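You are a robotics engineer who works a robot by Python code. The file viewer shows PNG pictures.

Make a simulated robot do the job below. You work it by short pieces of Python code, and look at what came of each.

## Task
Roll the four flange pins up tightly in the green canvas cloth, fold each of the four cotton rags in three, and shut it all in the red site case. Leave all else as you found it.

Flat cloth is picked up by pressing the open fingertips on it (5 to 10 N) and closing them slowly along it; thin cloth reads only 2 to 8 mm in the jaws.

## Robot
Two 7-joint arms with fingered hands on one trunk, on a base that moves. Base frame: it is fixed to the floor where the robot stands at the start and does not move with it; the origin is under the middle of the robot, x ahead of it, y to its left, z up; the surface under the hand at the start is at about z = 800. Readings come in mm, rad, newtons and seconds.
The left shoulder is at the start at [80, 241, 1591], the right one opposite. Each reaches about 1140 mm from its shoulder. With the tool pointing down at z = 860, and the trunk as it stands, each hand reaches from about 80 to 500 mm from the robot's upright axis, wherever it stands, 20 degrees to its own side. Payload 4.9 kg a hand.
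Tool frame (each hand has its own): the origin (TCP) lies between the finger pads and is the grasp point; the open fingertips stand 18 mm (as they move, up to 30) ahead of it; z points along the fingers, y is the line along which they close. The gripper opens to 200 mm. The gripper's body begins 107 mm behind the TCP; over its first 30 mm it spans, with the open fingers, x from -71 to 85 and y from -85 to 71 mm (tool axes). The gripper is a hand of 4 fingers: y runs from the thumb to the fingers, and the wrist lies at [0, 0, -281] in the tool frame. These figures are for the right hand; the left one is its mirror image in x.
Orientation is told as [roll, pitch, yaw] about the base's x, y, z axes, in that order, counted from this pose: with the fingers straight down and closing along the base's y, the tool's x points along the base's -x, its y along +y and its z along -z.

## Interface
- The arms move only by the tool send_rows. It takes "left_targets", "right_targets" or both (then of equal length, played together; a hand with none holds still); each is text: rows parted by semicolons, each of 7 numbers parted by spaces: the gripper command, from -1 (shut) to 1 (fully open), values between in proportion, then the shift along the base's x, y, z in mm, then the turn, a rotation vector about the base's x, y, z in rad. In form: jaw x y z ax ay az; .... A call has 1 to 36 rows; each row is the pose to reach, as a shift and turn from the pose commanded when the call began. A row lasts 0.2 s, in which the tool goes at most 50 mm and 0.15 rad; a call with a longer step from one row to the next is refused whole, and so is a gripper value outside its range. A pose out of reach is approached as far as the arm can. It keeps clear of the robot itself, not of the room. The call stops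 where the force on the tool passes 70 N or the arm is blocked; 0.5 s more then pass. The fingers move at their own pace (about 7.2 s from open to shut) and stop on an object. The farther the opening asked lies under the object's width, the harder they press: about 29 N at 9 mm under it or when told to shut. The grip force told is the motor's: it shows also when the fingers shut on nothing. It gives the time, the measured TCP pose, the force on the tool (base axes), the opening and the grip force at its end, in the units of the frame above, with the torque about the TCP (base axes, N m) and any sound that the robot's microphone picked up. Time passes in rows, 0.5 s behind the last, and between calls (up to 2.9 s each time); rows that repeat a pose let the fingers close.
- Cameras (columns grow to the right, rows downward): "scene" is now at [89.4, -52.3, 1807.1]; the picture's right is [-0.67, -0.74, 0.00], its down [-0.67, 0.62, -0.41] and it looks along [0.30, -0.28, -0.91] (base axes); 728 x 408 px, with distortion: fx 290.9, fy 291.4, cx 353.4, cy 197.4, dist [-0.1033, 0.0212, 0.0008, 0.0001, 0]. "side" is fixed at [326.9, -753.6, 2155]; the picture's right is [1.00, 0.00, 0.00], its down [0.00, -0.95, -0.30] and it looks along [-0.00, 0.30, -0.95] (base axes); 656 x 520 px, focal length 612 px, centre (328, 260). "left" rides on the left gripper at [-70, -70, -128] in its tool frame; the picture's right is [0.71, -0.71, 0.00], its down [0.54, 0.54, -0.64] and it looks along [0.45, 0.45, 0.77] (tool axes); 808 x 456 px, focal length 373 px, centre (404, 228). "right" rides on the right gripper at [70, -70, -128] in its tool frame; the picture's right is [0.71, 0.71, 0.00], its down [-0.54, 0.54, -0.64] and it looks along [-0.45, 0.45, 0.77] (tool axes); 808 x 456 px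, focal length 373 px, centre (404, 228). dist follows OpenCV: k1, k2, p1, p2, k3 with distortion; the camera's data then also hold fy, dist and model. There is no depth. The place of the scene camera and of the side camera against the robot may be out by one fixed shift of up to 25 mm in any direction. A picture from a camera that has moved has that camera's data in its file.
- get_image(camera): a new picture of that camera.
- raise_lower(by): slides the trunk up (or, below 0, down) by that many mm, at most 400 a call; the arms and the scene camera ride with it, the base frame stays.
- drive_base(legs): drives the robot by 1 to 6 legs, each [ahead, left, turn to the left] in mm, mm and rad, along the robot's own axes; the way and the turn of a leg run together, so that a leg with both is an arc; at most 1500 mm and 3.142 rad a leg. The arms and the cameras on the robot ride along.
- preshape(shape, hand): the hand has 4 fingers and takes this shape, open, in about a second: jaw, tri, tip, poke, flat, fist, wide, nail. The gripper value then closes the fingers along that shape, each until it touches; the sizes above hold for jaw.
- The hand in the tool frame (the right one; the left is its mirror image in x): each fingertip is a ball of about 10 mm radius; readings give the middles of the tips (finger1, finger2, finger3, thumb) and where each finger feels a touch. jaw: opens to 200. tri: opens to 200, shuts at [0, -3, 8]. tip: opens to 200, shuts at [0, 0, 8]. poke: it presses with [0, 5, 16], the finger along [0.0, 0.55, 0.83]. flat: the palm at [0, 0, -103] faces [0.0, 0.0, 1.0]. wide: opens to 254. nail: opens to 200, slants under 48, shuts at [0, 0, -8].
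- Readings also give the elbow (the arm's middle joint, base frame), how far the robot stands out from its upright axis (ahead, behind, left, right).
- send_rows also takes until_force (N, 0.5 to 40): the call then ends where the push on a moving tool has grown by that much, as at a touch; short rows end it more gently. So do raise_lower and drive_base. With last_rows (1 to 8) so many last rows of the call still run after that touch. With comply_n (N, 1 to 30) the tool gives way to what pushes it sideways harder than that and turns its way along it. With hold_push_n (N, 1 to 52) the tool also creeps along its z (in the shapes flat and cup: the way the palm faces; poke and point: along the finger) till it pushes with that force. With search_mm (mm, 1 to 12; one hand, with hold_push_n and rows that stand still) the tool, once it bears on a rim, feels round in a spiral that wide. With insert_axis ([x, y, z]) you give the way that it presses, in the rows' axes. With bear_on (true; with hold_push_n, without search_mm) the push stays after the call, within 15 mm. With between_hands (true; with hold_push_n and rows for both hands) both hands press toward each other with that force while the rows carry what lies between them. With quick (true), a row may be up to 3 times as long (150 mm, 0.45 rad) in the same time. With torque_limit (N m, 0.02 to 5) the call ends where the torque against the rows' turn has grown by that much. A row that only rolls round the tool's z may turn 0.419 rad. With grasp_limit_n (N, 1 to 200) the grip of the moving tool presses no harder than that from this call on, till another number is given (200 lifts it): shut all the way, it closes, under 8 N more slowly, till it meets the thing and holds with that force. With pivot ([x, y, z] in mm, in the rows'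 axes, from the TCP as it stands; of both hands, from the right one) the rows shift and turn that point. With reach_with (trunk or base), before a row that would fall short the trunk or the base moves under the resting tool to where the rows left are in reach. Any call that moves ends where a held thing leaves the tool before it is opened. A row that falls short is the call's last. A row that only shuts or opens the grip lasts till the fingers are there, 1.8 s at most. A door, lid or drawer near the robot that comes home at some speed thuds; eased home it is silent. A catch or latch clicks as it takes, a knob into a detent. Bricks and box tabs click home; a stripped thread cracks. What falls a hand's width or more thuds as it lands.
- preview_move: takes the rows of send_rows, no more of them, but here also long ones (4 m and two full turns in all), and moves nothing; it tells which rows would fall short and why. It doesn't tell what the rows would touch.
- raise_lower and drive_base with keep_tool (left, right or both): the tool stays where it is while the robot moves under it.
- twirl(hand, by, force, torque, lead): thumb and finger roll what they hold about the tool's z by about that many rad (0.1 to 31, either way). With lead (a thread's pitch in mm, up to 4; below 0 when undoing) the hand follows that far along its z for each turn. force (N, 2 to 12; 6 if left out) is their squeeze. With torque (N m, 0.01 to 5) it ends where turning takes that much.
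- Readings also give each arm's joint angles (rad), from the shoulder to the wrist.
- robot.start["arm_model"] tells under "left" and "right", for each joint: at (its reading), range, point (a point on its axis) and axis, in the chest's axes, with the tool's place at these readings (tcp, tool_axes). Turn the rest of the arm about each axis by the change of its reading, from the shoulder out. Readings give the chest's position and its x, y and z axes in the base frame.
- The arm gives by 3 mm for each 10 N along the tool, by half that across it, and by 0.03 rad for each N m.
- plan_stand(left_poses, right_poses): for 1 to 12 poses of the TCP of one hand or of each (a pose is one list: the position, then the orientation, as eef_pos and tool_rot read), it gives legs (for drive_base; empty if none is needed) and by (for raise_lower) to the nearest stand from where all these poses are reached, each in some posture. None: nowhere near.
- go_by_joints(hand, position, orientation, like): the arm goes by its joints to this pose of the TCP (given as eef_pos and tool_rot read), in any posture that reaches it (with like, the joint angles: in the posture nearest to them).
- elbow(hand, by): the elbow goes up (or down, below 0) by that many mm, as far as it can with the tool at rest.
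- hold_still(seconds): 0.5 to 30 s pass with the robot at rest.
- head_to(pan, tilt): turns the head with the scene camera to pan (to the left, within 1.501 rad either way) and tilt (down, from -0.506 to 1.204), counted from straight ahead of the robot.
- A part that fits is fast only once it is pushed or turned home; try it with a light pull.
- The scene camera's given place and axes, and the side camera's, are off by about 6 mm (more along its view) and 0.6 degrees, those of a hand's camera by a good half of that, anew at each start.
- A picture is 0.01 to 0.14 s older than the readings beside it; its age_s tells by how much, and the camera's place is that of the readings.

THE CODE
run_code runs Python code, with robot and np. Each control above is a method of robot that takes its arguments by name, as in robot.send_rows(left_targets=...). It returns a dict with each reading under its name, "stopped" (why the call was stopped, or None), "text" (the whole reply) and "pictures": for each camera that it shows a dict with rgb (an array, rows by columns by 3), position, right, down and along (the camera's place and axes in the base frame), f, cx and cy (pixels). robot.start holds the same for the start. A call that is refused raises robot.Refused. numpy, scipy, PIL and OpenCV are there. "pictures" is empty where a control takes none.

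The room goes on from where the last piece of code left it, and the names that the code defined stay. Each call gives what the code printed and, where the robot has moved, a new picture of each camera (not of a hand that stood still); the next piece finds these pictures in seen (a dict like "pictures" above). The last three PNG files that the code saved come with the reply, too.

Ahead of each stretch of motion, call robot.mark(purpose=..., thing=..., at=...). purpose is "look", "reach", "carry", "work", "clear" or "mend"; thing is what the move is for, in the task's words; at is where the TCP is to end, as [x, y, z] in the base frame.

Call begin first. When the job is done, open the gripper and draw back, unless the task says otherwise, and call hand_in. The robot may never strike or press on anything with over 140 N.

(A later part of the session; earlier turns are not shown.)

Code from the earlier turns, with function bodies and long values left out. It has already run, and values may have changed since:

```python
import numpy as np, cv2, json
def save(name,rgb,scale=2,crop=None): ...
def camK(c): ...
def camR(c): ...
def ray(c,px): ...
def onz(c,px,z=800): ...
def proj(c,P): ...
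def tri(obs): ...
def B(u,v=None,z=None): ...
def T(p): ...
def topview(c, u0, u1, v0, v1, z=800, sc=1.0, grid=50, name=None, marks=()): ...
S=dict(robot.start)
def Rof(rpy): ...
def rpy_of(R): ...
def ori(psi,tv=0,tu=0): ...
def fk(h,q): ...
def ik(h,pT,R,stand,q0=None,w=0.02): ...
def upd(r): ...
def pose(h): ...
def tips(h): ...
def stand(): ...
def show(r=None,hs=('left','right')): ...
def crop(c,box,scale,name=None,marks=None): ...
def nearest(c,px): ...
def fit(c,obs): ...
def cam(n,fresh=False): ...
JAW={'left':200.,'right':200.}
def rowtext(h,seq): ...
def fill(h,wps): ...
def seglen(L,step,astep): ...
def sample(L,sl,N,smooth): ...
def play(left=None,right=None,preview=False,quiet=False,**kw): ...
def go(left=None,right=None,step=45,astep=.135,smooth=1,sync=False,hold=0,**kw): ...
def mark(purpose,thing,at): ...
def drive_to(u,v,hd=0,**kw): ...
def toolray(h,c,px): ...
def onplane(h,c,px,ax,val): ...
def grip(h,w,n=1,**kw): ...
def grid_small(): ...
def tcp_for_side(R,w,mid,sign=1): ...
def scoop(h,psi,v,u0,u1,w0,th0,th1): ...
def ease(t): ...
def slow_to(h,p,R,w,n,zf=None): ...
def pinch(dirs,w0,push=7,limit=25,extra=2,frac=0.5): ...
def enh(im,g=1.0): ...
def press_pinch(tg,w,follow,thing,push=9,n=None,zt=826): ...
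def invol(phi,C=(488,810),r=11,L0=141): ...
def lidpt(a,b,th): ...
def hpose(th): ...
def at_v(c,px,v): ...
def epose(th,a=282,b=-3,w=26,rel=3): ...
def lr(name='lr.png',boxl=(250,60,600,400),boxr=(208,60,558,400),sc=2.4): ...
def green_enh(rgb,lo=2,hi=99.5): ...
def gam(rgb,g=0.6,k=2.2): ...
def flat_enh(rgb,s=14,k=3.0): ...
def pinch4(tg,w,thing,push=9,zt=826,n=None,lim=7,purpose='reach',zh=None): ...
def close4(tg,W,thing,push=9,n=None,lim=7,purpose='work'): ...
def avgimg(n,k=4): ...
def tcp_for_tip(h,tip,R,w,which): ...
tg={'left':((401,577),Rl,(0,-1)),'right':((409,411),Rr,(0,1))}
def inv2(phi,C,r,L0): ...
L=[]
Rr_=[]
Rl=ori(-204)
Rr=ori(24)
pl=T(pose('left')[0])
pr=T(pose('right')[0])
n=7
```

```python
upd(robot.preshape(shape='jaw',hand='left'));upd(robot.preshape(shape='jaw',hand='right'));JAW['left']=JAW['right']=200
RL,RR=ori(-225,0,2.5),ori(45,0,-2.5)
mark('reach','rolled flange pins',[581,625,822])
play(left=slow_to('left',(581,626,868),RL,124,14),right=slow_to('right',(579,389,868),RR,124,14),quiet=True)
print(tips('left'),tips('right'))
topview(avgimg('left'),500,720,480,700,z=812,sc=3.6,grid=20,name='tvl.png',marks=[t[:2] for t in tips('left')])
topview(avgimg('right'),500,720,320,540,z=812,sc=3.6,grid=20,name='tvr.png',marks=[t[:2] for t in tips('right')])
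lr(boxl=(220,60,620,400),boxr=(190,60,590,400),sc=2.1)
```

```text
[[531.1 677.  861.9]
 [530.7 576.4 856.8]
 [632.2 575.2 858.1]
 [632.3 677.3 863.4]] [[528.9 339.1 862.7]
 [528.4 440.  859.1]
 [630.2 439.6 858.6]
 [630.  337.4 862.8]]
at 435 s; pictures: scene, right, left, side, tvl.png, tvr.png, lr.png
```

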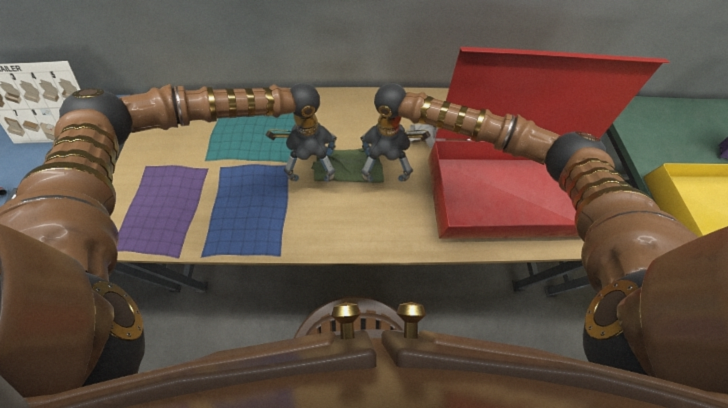

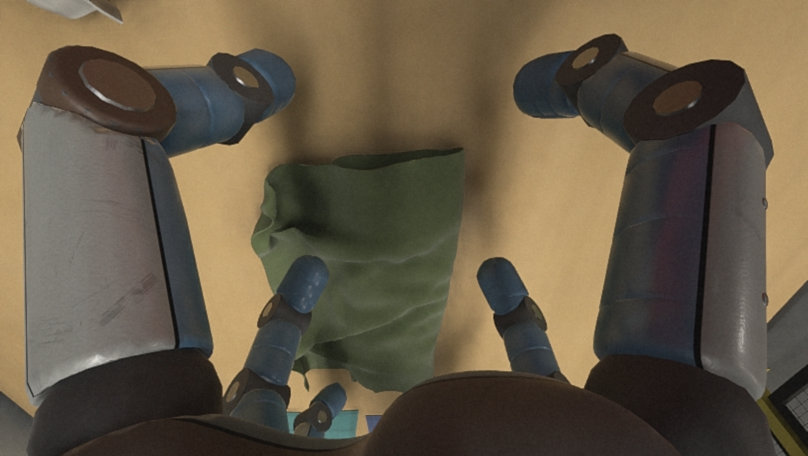

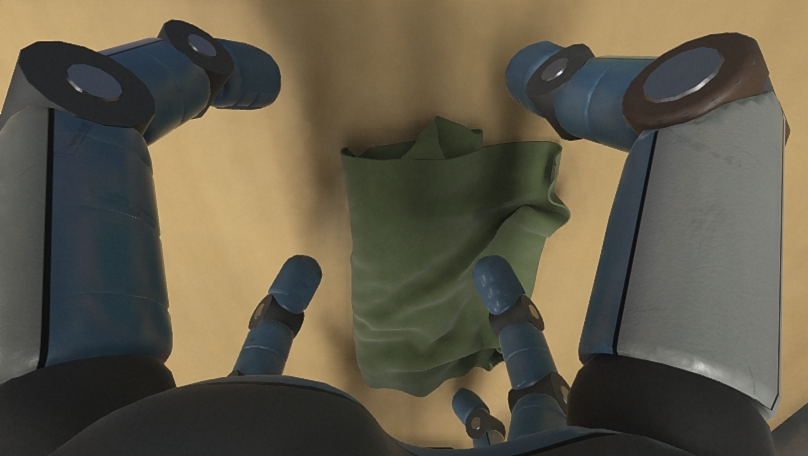

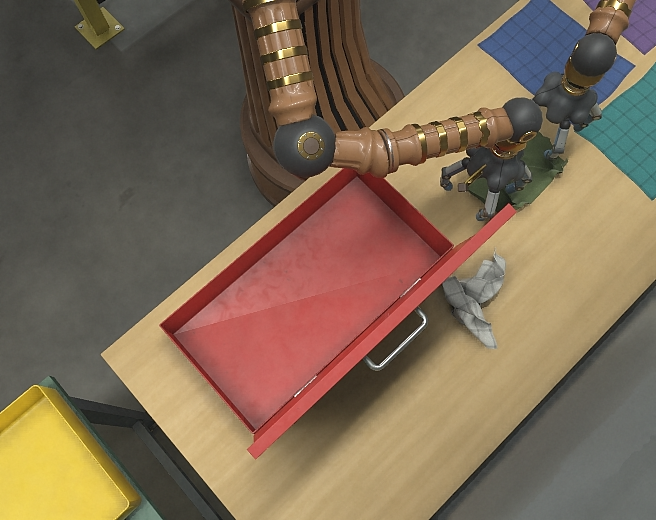

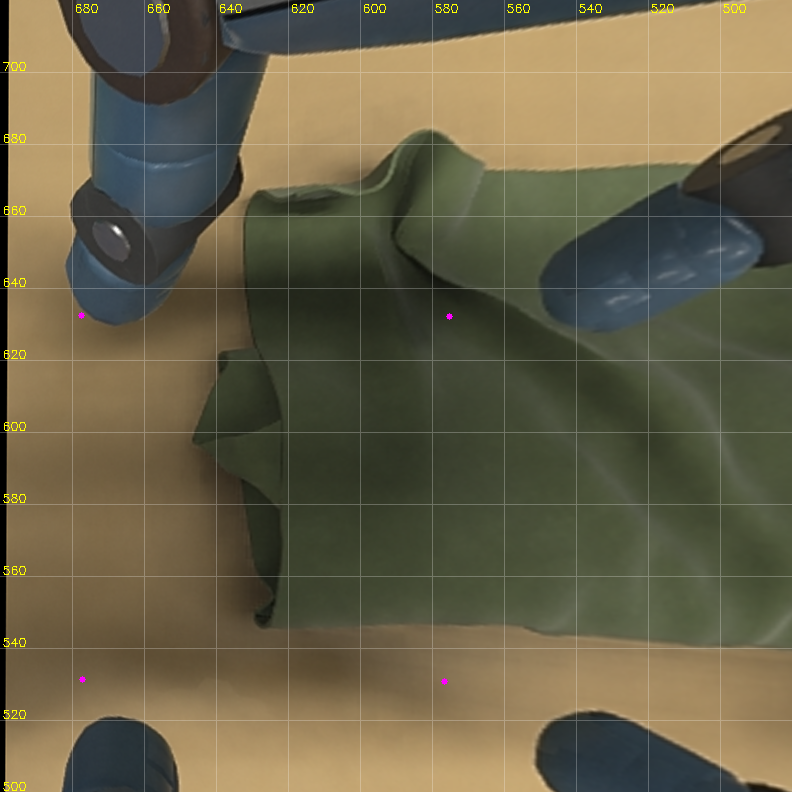

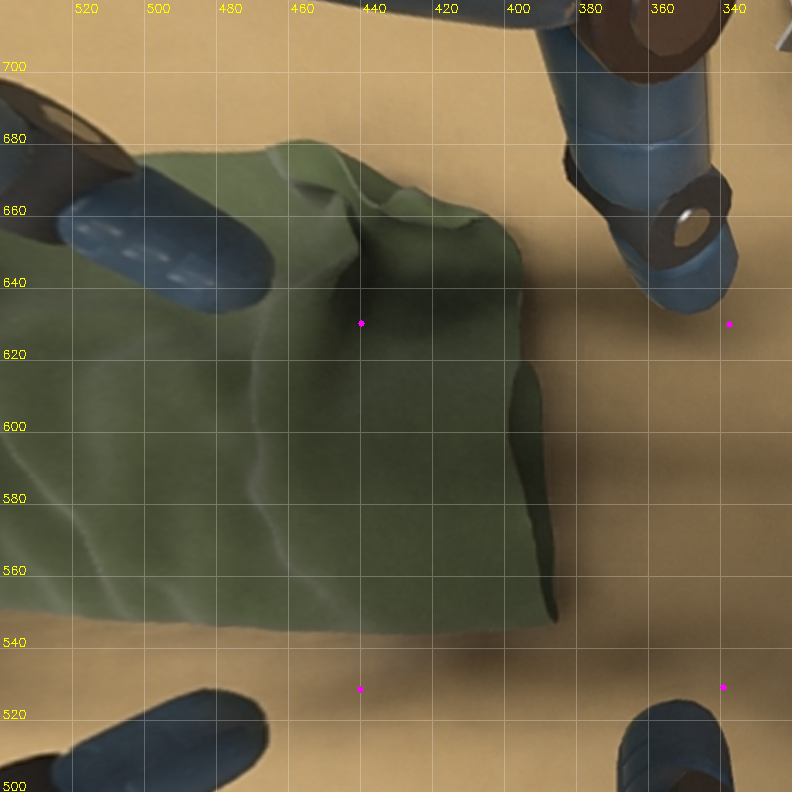

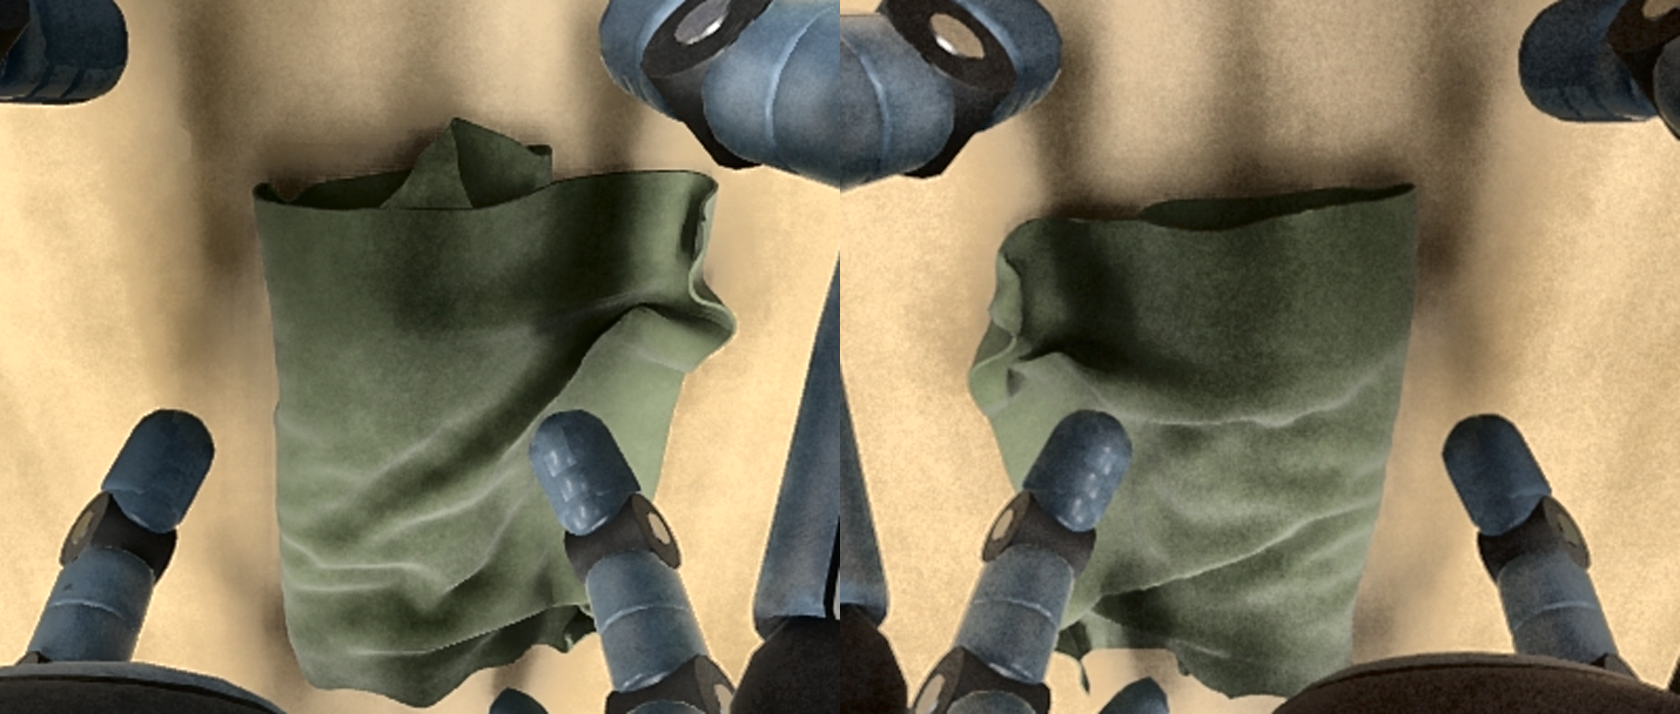

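```python
go(left=[((581,626,828),RL,124)],right=[((580,388,828),RR,124)],step=14,quiet=True)
play(left=[(np.array([581,626,823.]),RL,124)]*5,right=[(np.array([580,388,823.]),RR,124)]*5,hold_push_n=14)
print(tips('left'),tips('right'))
mark('work','rolled flange pins',[580,622,820])
pl=T(pose('left')[0]);pr=T(pose('right')[0])
Ws=[118,112,106,100,94,88,84,84,84]
play(left=[(pl+np.array([-1,-5,0])*min(1,(i+1)/6),RL,w) for i,w in enumerate(Ws)],right=[(pr+np.array([-1,5,0])*min(1,(i+1)/6),RR,w) for i,w in enumerate(Ws)],hold_push_n=14,grasp_limit_n=22)
print(tips('left'),tips('right'))
lr(boxl=(220,100,620,440),boxr=(190,100,590,440),sc=2.1)
```

```text
> left_mean force: [0.34, 1.76, 11.46]
  > left_touch: [-, [4.9, 71.1, 18.7], -, -]
  > right_mean force: [-0.57, 0.69, 13.19]
  > right_touch: [-, [-4.3, 72.9, 19.8], -, -]
  > left joints allow a turn about the tool's z of: [1.92, -4.887]
  > right joints allow a turn about the tool's z of: [4.887, -1.92]
left T [581.7 625.3 820.3] psi,tv,tu [134.8  -0.1   1.3] F [-1.7  2.  13.5] w 123.9 g 0.0 q [0.65, 1.22, -2.0, 1.62, 1.16, -1.2, -1.23]
right T [579.9 388.4 819.7] psi,tv,tu [45.  -0.1 -1. ] F [-1.5 -0.7 14.1] w 123.7 g 0.0 q [0.63, 1.0, -1.78, 1.59, 0.97, -1.42, -1.28]
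t 437.9 stand [ -48.4  481.     0.2 1441.4]
[[531.6 676.  812.9]
 [530.8 575.8 811.3]
 [631.9 574.9 812. ]
 [632.8 676.2 814.3]] [[529.6 338.8 812.8]
 [528.3 438.4 811.2]
 [630.  437.9 811. ]
 [630.7 337.1 812.5]]
  > left_mean force: [-1.16, 1.1, 16.78]
  > left_touch: [-, [2.4, 52.6, 19.6], [53.6, 4.3, 19.7], -]
  > right_mean force: [1.98, -0.05, 15.58]
  > right_touch: [-, [-2.8, 52.9, 18.6], [-52.9, 3.2, 20.3], -]
  > left joints allow a turn about the tool's z of: [1.92, -4.887]
  > right joints allow a turn about the tool's z of: [4.887, -1.92]
left T [581.3 621.4 821.7] psi,tv,tu [135.3  -0.1   2.7] F [-1.7  2.3 17.8] w 84.0 g 0.0 q [0.62, 1.22, -2.0, 1.61, 1.15, -1.23, -1.2]
right T [580.1 393.1 821.7] psi,tv,tu [45.1 -0.  -3. ] F [ 0.8 -0.  17.3] w 84.4 g 0.0 q [0.6, 1.0, -1.77, 1.58, 0.96, -1.45, -1.26]
t 443.0 stand [ -48.4  481.     0.2 1441.5]
[[544.7 658.3 815.1]
 [540.4 585.7 812.1]
 [621.1 585.6 811.2]
 [617.4 657.9 816. ]] [[543.7 355.6 815.8]
 [539.7 428.3 811.8]
 [619.5 428.7 810. ]
 [616.6 356.1 815.4]]
at 443 s; pictures: scene, right, left, side, lr.png
```

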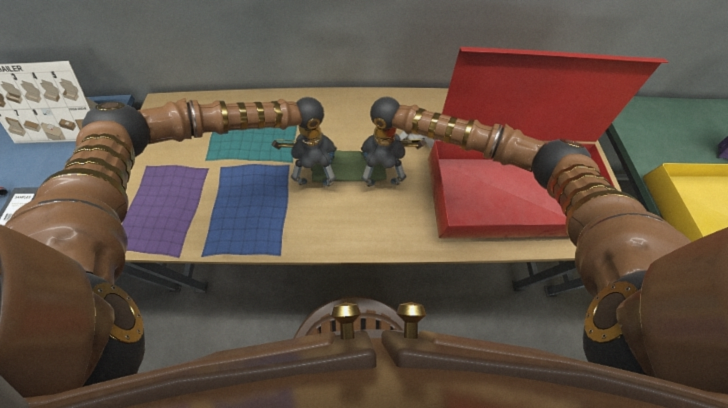

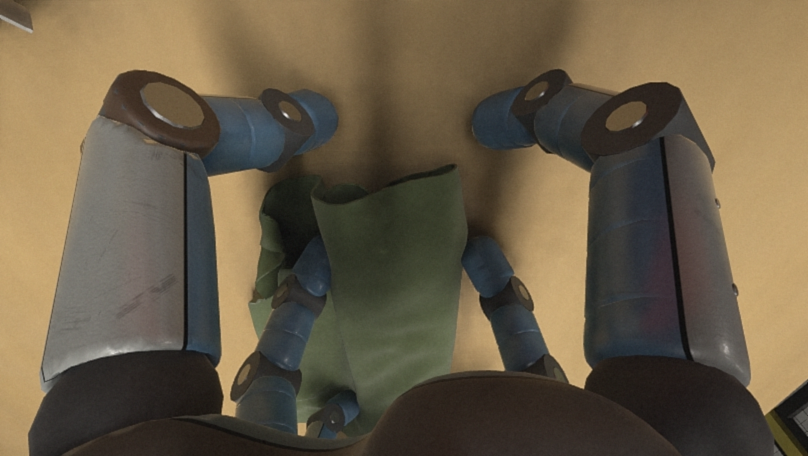

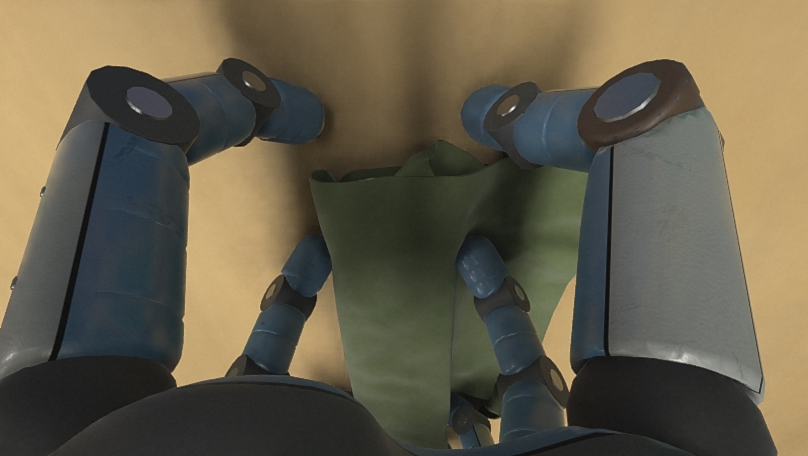

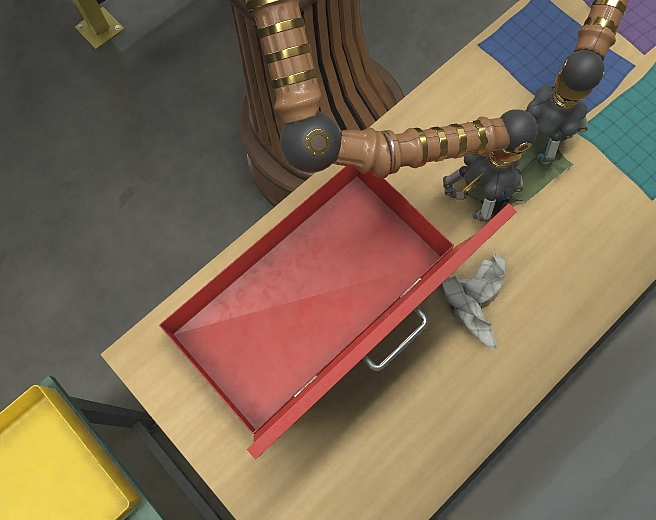

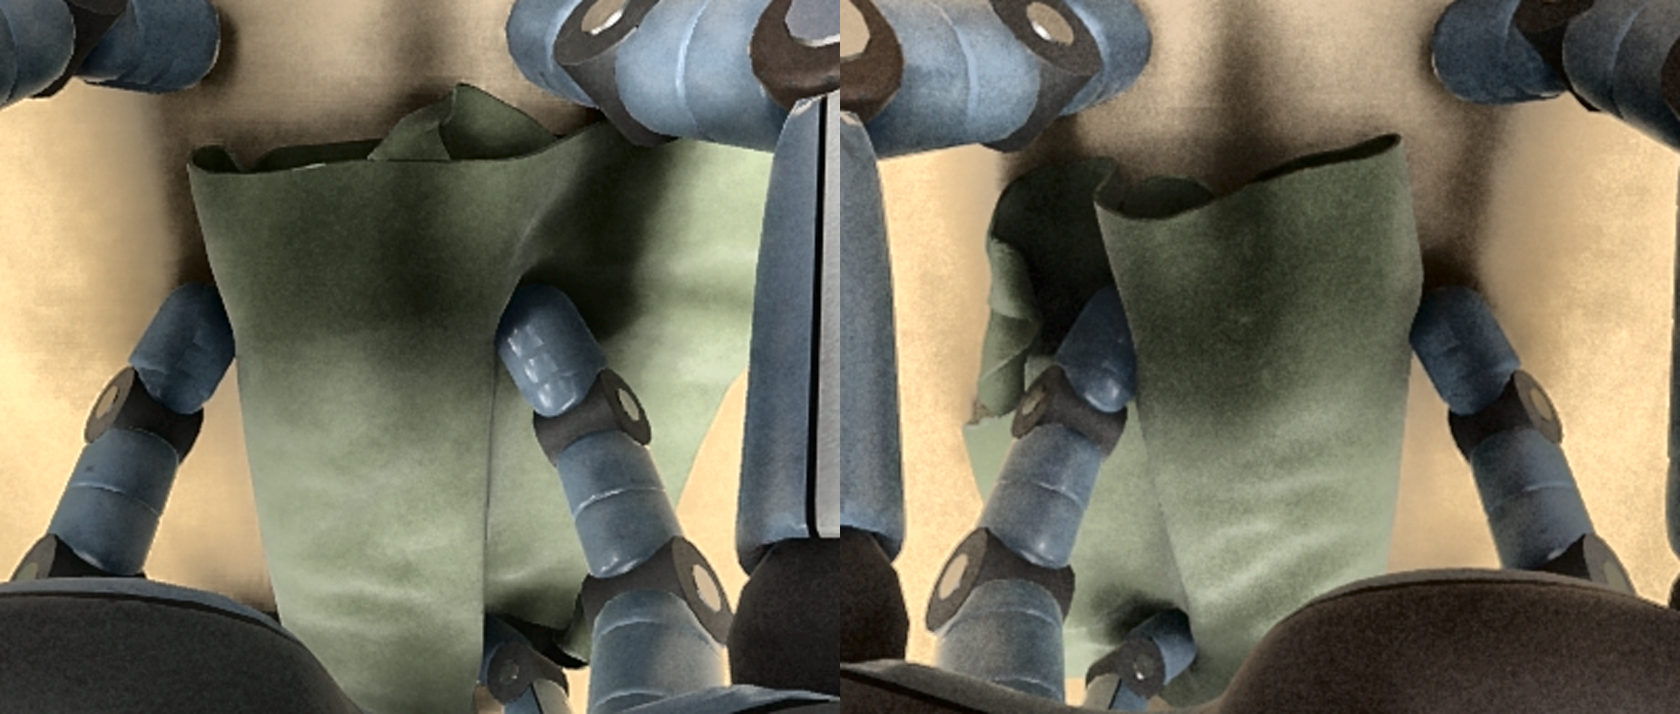

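```python
pl=T(pose('left')[0]);pr=T(pose('right')[0])
Ws=[79,74,70,70,70]
play(left=[(pl+np.array([0,-3,0])*min(1,(i+1)/3),RL,w) for i,w in enumerate(Ws)],right=[(pr+np.array([0,3,0])*min(1,(i+1)/3),RR,w) for i,w in enumerate(Ws)],hold_push_n=14,grasp_limit_n=22)
print(tips('left'),tips('right'))
```

```text
> left_mean force: [-3.7, -1.89, 16.55]
  > left_touch: [-, [-2.8, 46.5, 19.4], [47.9, -3.0, 20.2], -]
  > right_mean force: [-0.76, 0.38, 18.17]
  > right_touch: [-, [-2.5, 46.0, 18.7], [-46.9, 3.4, 20.9], -]
  > left joints allow a turn about the tool's z of: [1.92, -4.887]
  > right joints allow a turn about the tool's z of: [4.887, -1.92]
left T [580.4 615.5 821.6] psi,tv,tu [134.7   0.1   2.6] F [-1.2 -2.6 14.8] w 65.3 g 0.8 q [0.61, 1.22, -1.99, 1.61, 1.15, -1.23, -1.21]
right T [579.6 395.1 822.2] psi,tv,tu [45.1  0.2 -2.5] F [-1.2 -0.8 16. ] w 69.1 g 0.1 q [0.6, 1.0, -1.77, 1.58, 0.97, -1.45, -1.27]
t 445.4 stand [ -48.4  480.9    0.2 1441.3]
[[553.4 643.1 816. ]
 [540.2 586.9 810.7]
 [621.3 586.4 811.8]
 [608.1 643.2 814.2]] [[547.1 362.6 815. ]
 [543.2 426.8 810.7]
 [615.  427.4 811.6]
 [611.5 362.6 814.9]]
at 446 s; pictures: scene, right, left, side
```

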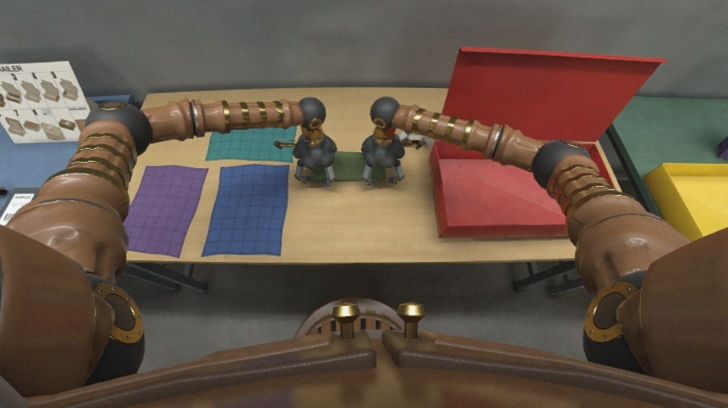

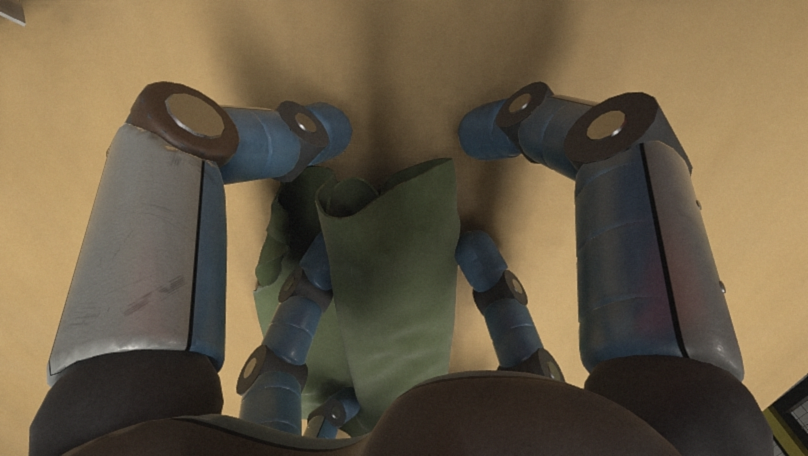

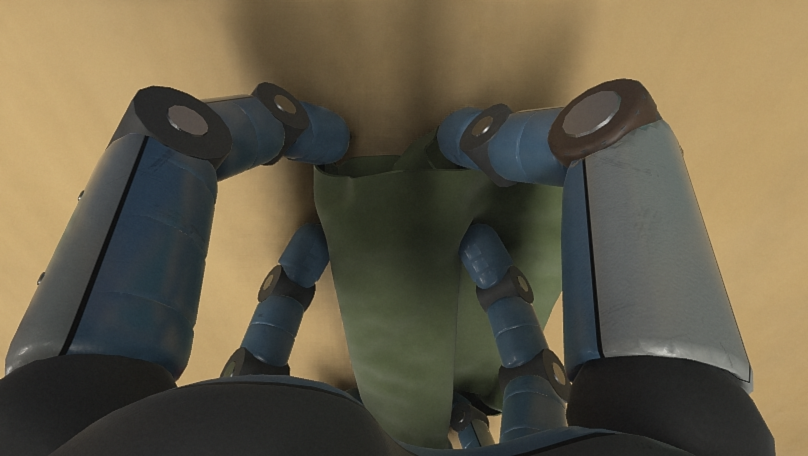

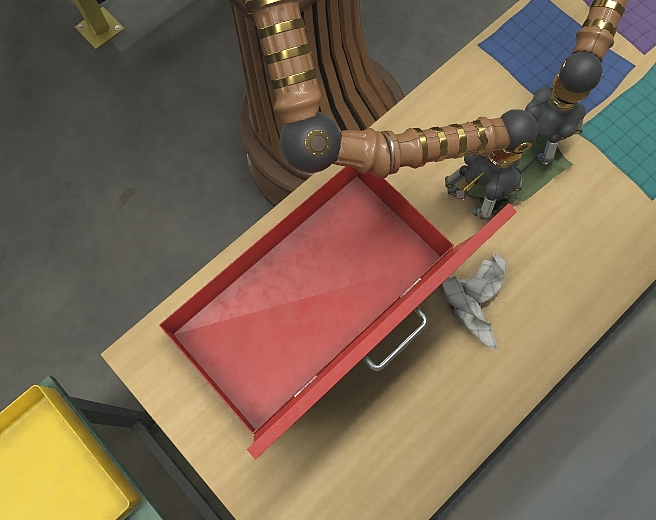

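```python
pl=T(pose('left')[0]);pr=T(pose('right')[0])
Ws=[64,59,56,56,56]
play(right=[(pr+np.array([0,6,0])*min(1,(i+1)/3),RR,w) for i,w in enumerate(Ws)],hold_push_n=14,grasp_limit_n=22)
print(tips('left'),tips('right'))
print(S['left_fingertips'],S['right_fingertips'])
lr(boxl=(220,100,620,440),boxr=(190,100,590,440),sc=2.1)
```

```text
STOPPED: stopped in row 5 (left hand): the held thing left the tool; the commanded pose is now the measured one
  > left_mean force: [-6.06, 0.25, 15.25]
  > right_mean force: [3.95, 5.66, 2.55]
  > right_touch: [-, [-0.6, 27.3, 9.3], -, -]
  > right joints allow a turn about the tool's z of: [4.887, -1.92]
  > stopped in row 5 (left hand): the held thing left the tool; the commanded pose is now the measured one
right T [577.9 404.4 818. ] psi,tv,tu [44.9  0.1 -2.8] F [-1.6 -0.   5.2] w 49.8 g 4.5 q [0.58, 0.99, -1.76, 1.58, 0.96, -1.45, -1.25]
t 447.9 stand [ -48.4  480.9    0.2 1441.1]
[[548.  647.3 817.3]
 [542.3 583.7 813.4]
 [614.1 582.4 812.8]
 [611.7 647.  815.7]] [[560.7 387.5 814.9]
 [551.7 423.2 811.4]
 [601.1 420.3 813.1]
 [596.2 384.9 813. ]]
[[-45.3, -0.1, 7.1], [-3.7, 48.5, 8.7], [47.4, -1.9, 8.8], [-0.5, -45.4, 8.3]] [[24.0, 0.3, 3.9], [5.1, 32.1, 5.7], [-27.8, -4.9, 4.1], [0.6, -26.5, 5.9]]
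at 448 s; pictures: scene, right, left, side, lr.png
```

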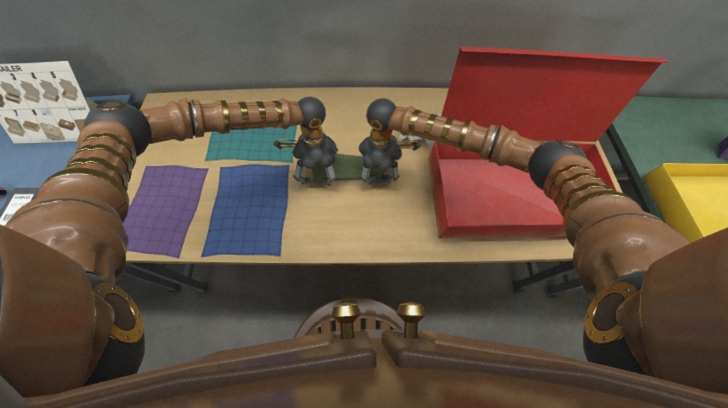

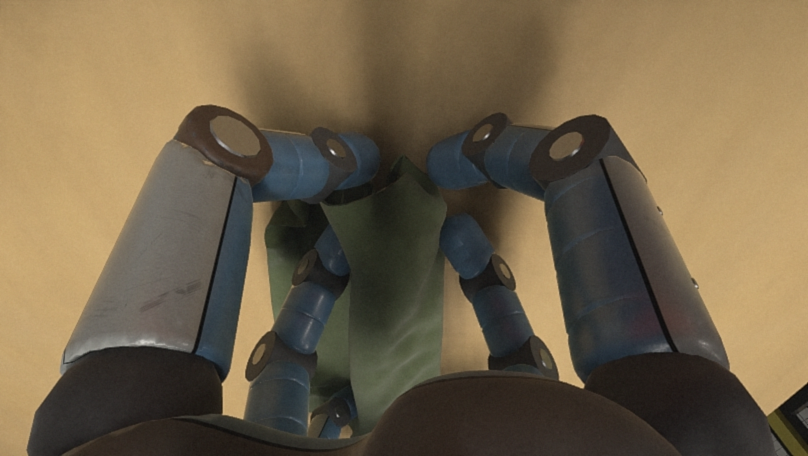

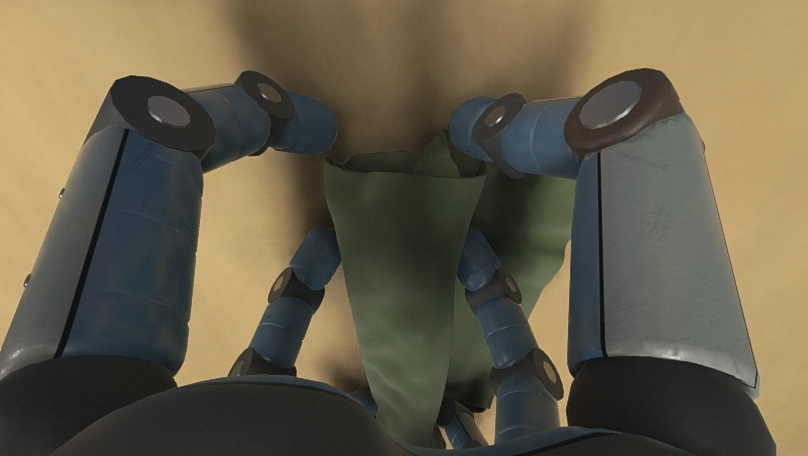

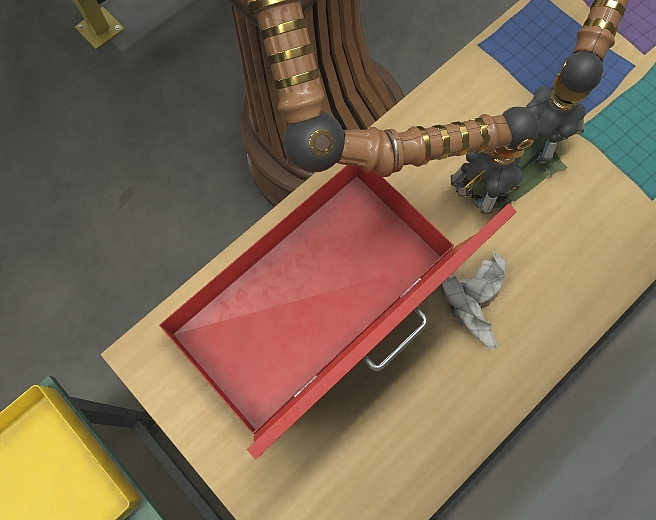

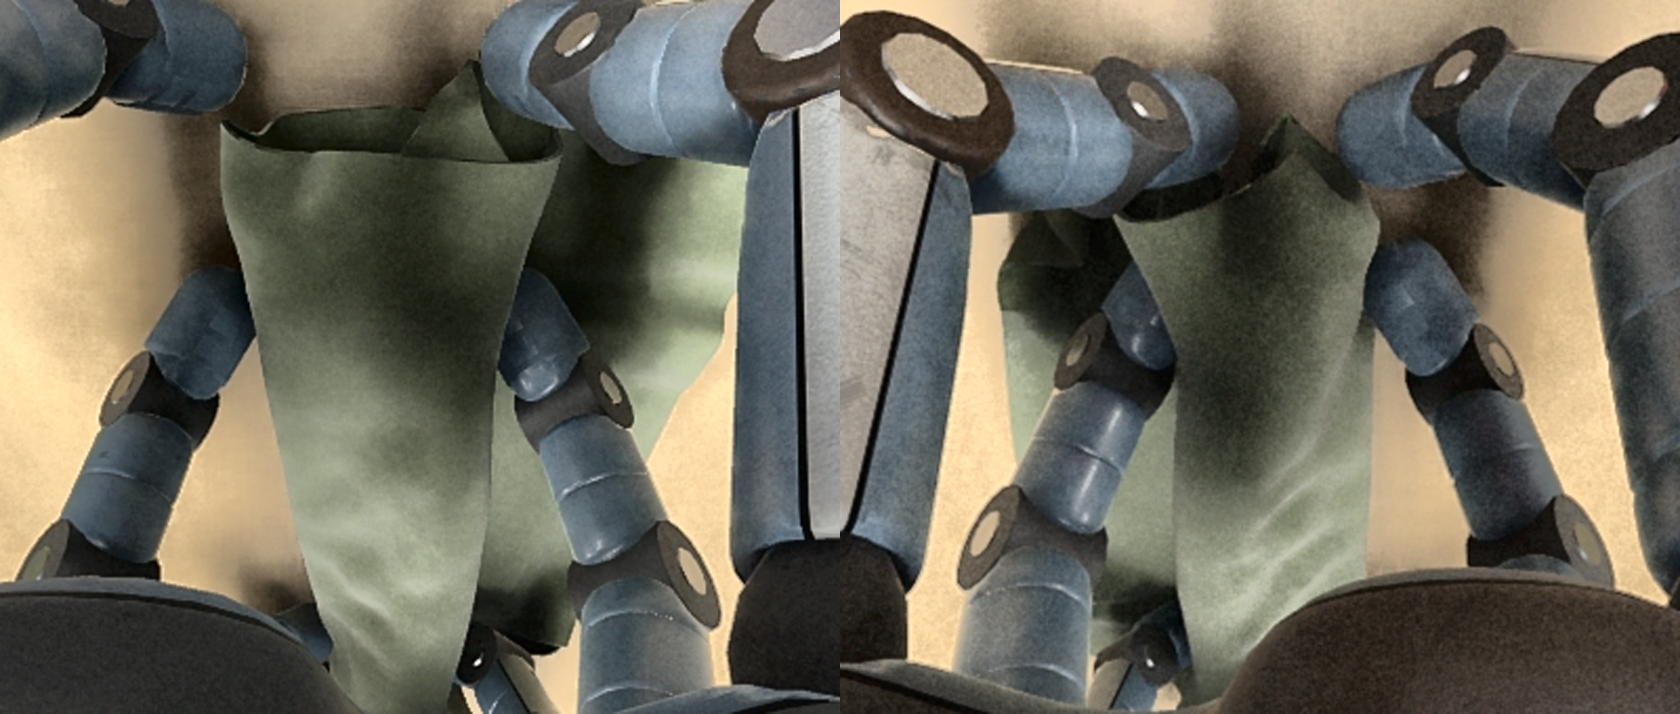

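```python
pl=T(pose('left')[0]);pr=T(pose('right')[0])
Ws=[65,60,56,54,54,54]
play(left=[(pl+np.array([-2,-8,0])*min(1,(i+1)/4),RL,w) for i,w in enumerate(Ws)],hold_push_n=12,grasp_limit_n=22)
show(hs=('right',))
print(tips('left'),tips('right'))
print(S['left_fingertips'],S['right_fingertips'])
lr(boxl=(220,100,620,440),boxr=(190,100,590,440),sc=2.1)
```

```text
> left_mean force: [-0.95, 1.89, 10.21]
  > left_touch: [-, [-3.5, 34.3, 18.0], [32.3, -4.6, 10.0], -]
  > right_mean force: [-0.91, 0.74, 8.03]
  > right_touch: [-, [-2.3, 31.7, 17.1], -, -]
  > left joints allow a turn about the tool's z of: [1.92, -4.887]
left T [578.8 608.2 819.9] psi,tv,tu [135.1  -0.2   2.5] F [-2.2  2.3 11.5] w 53.5 g 0.9 q [0.6, 1.21, -1.99, 1.61, 1.14, -1.24, -1.18]
t 450.0 stand [ -48.4  481.     0.2 1441.4]
right T [578.3 404.4 819.7] psi,tv,tu [44.8  0.1 -2.6] F [-1.  -0.5  7.9] w 46.4 g 0.4 q [0.58, 0.99, -1.76, 1.57, 0.96, -1.45, -1.25]
t 450.0 stand [ -48.4  481.     0.2 1441.4]
[[556.3 630.9 814.5]
 [547.  588.2 812.5]
 [611.9 589.  812.5]
 [603.1 632.9 813.5]] [[556.3 382.9 814.1]
 [551.6 425.8 810.5]
 [606.2 424.7 811.6]
 [599.2 381.7 812.2]]
[[-31.8, 0.1, 6.3], [-8.2, 36.9, 6.4], [37.2, -9.5, 6.7], [-0.1, -34.4, 7.5]] [[30.6, 0.4, 6.6], [3.6, 34.2, 8.3], [-34.3, -5.1, 7.1], [0.9, -30.6, 8.5]]
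at 450 s; pictures: scene, left, side, lr.png
```

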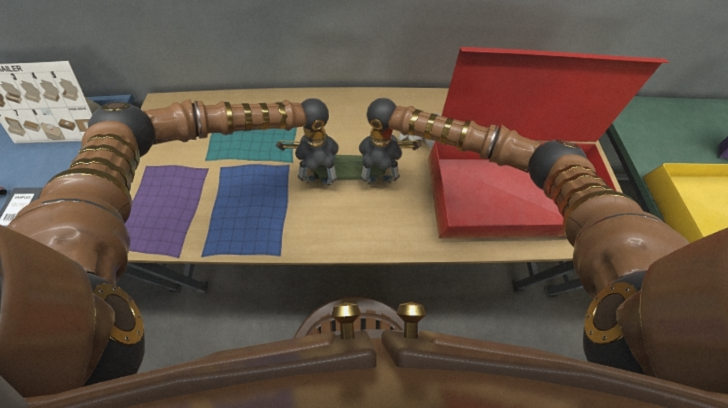

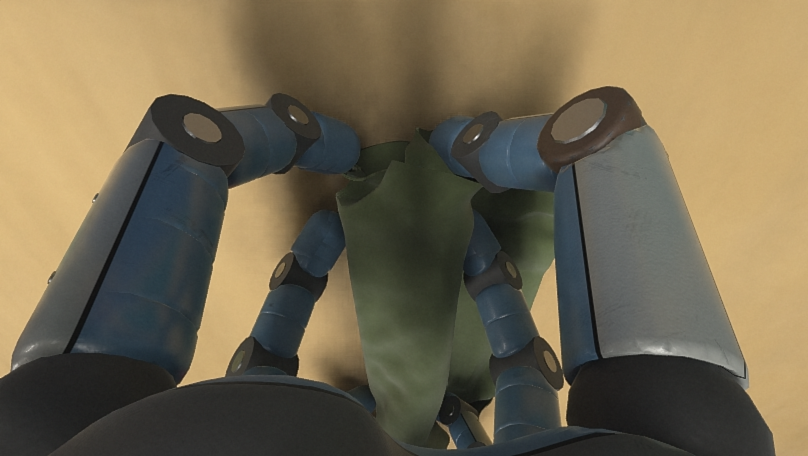

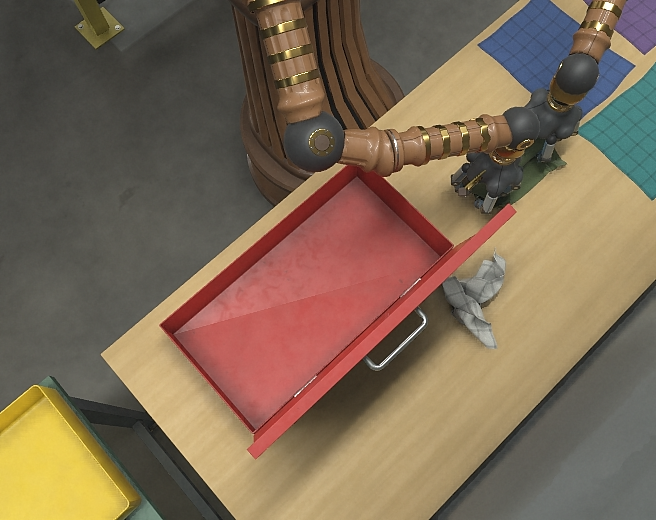

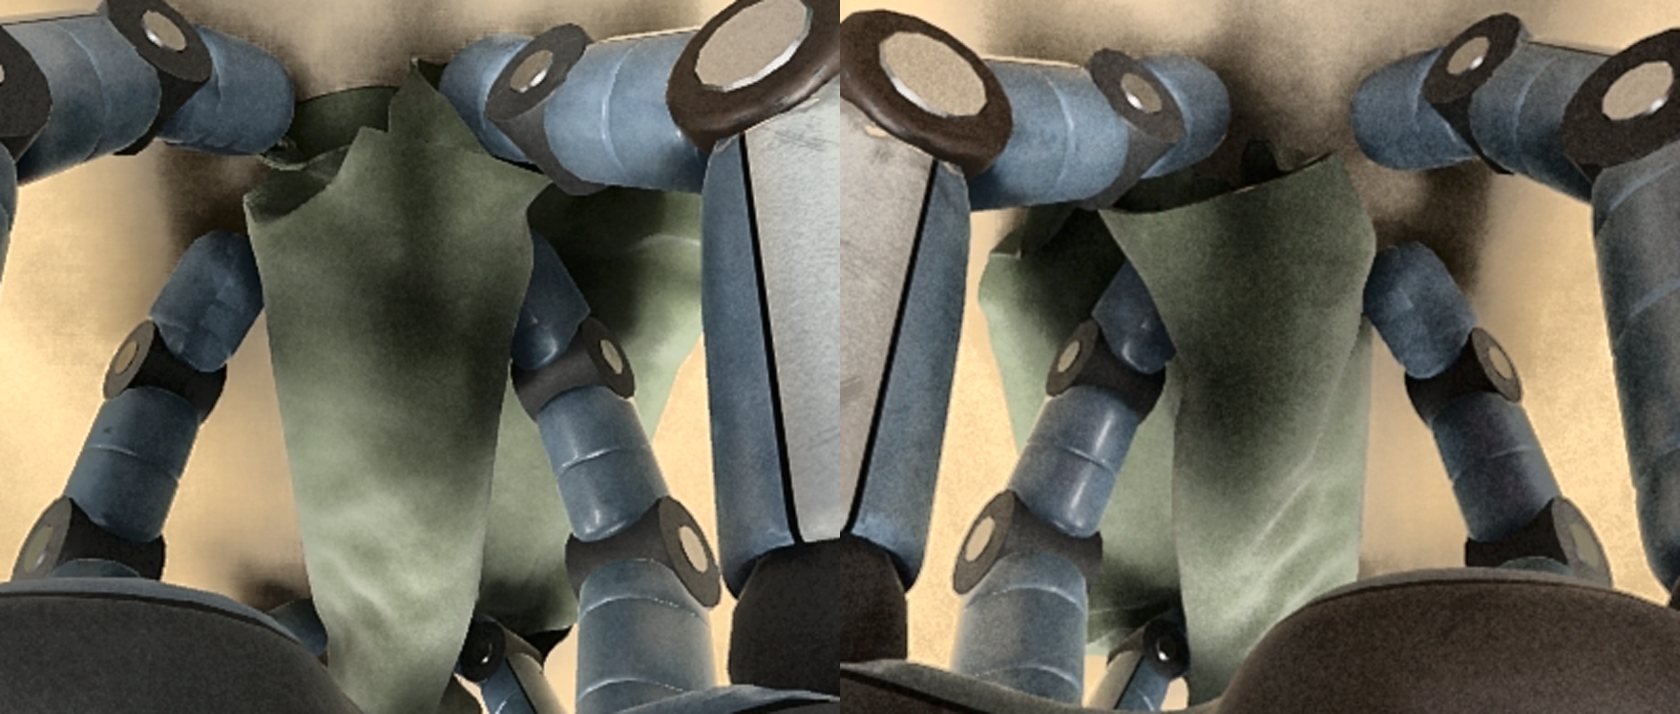

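```python
pl=T(pose('left')[0]);pr=T(pose('right')[0])
play(left=[(pl+np.array([0,-2,0])*min(1,(i+1)/2),RL,w) for i,w in enumerate([49,47,47,47])],right=[(pr+np.array([0,4,0])*min(1,(i+1)/2),RR,w) for i,w in enumerate([48,42,42,42])],hold_push_n=8,grasp_limit_n=22,quiet=True)
print(tips('left'),tips('right'));print(S['left_fingertips'],S['right_fingertips'],S['left_grasp_force'],S['right_grasp_force'])
mark('carry','rolled flange pins',[579,606,838])
pl=T(pose('left')[0]);pr=T(pose('right')[0])
zs=[821,824,827,830,833,836,838,838,838,838]
play(left=[(np.array([pl[0],pl[1],z]),RL,47) for z in zs],right=[(np.array([pr[0],pr[1],z]),RR,42) for z in zs])
print(tips('left'),tips('right'))
lr(boxl=(220,100,620,440),boxr=(190,100,590,440),sc=2.1)
```

```text
[[561.8 622.1 817.2]
 [547.7 588.2 811.3]
 [611.7 588.8 811.6]
 [599.  625.9 815.6]] [[563.3 394.4 815.8]
 [553.1 425.4 811.9]
 [603.  422.4 812. ]
 [593.2 392.6 814.3]]
[[-24.1, 0.4, 3.9], [-10.1, 34.5, 8.2], [34.9, -10.9, 7.8], [-0.3, -28.4, 5.7]] [[20.0, -0.1, 3.3], [5.3, 29.2, 5.7], [-28.0, -8.1, 5.7], [0.0, -22.4, 4.8]] 0.5 3.3
  > left_mean force: [-1.31, 0.18, 0.6]
  > left_touch: [-, -, [32.2, -1.8, 15.3], -]
  > right_mean force: [1.31, 0.07, -2.15]
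  > left joints allow a turn about the tool's z of: [1.92, -4.887]
  > right joints allow a turn about the tool's z of: [4.887, -1.92]
left T [578.3 605.6 834.3] psi,tv,tu [134.9   0.2   2.7] F [-1.6 -1.3  1.6] w 46.4 g 0.0 q [0.61, 1.23, -1.97, 1.64, 1.15, -1.26, -1.18]
right T [577.6 409.  834.4] psi,tv,tu [45.2 -0.1 -2.8] F [ 0.1  0.5 -2.1] w 37.6 g 0.8 q [0.58, 1.0, -1.75, 1.61, 0.97, -1.48, -1.24]
t 454.5 stand [ -48.4  481.     0.2 1441.3]
[[555.2 628.5 827.6]
 [550.  583.  825.3]
 [607.  583.5 823. ]
 [601.1 628.7 828.3]] [[558.9 389.3 827.6]
 [554.6 430.5 825.1]
 [601.5 430.  824.9]
 [596.2 389.8 828.2]]
at 455 s; pictures: scene, right, left, side, lr.png
```

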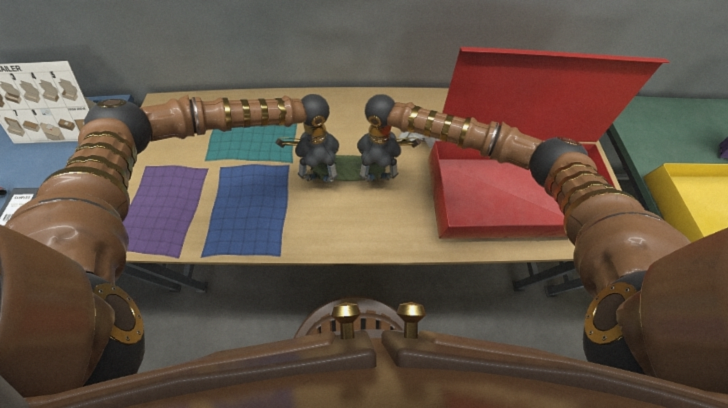

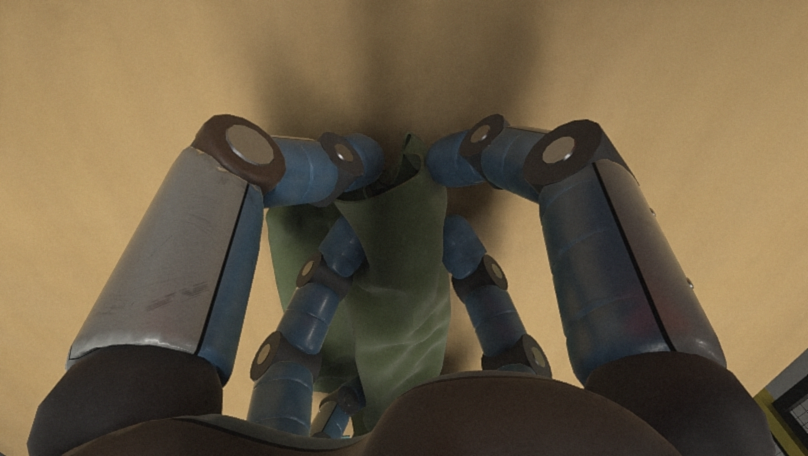

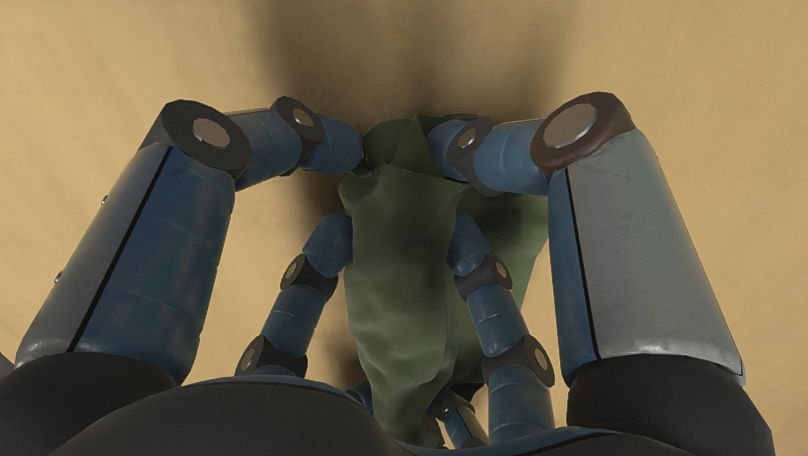

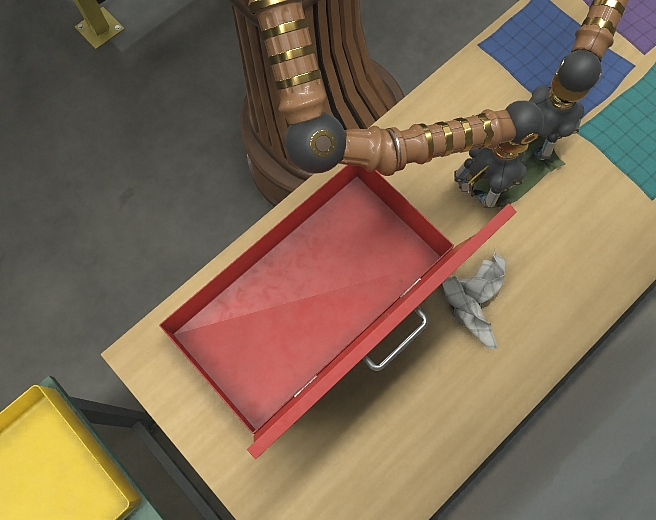

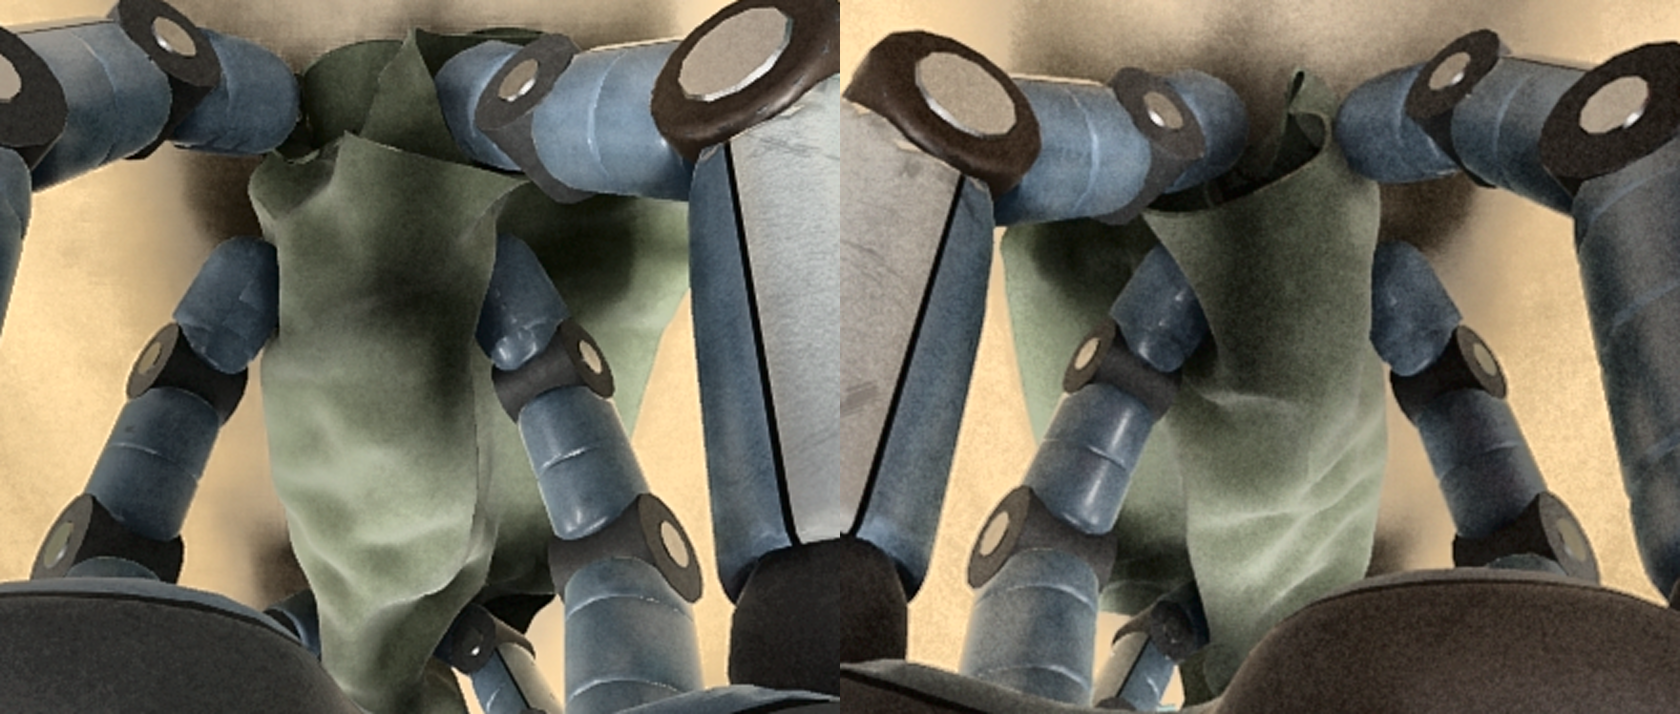

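```python
topview(avgimg('scene'),500,720,380,640,z=812,sc=3.6,grid=20,name='tv_scene.png')
topview(avgimg('left'),500,700,400,660,z=812,sc=3.6,grid=20,name='tvl.png')
topview(avgimg('right'),500,700,360,620,z=812,sc=3.6,grid=20,name='tvr.png')
```

```text
at 456 s; pictures: tv_scene.png, tvl.png, tvr.png
```

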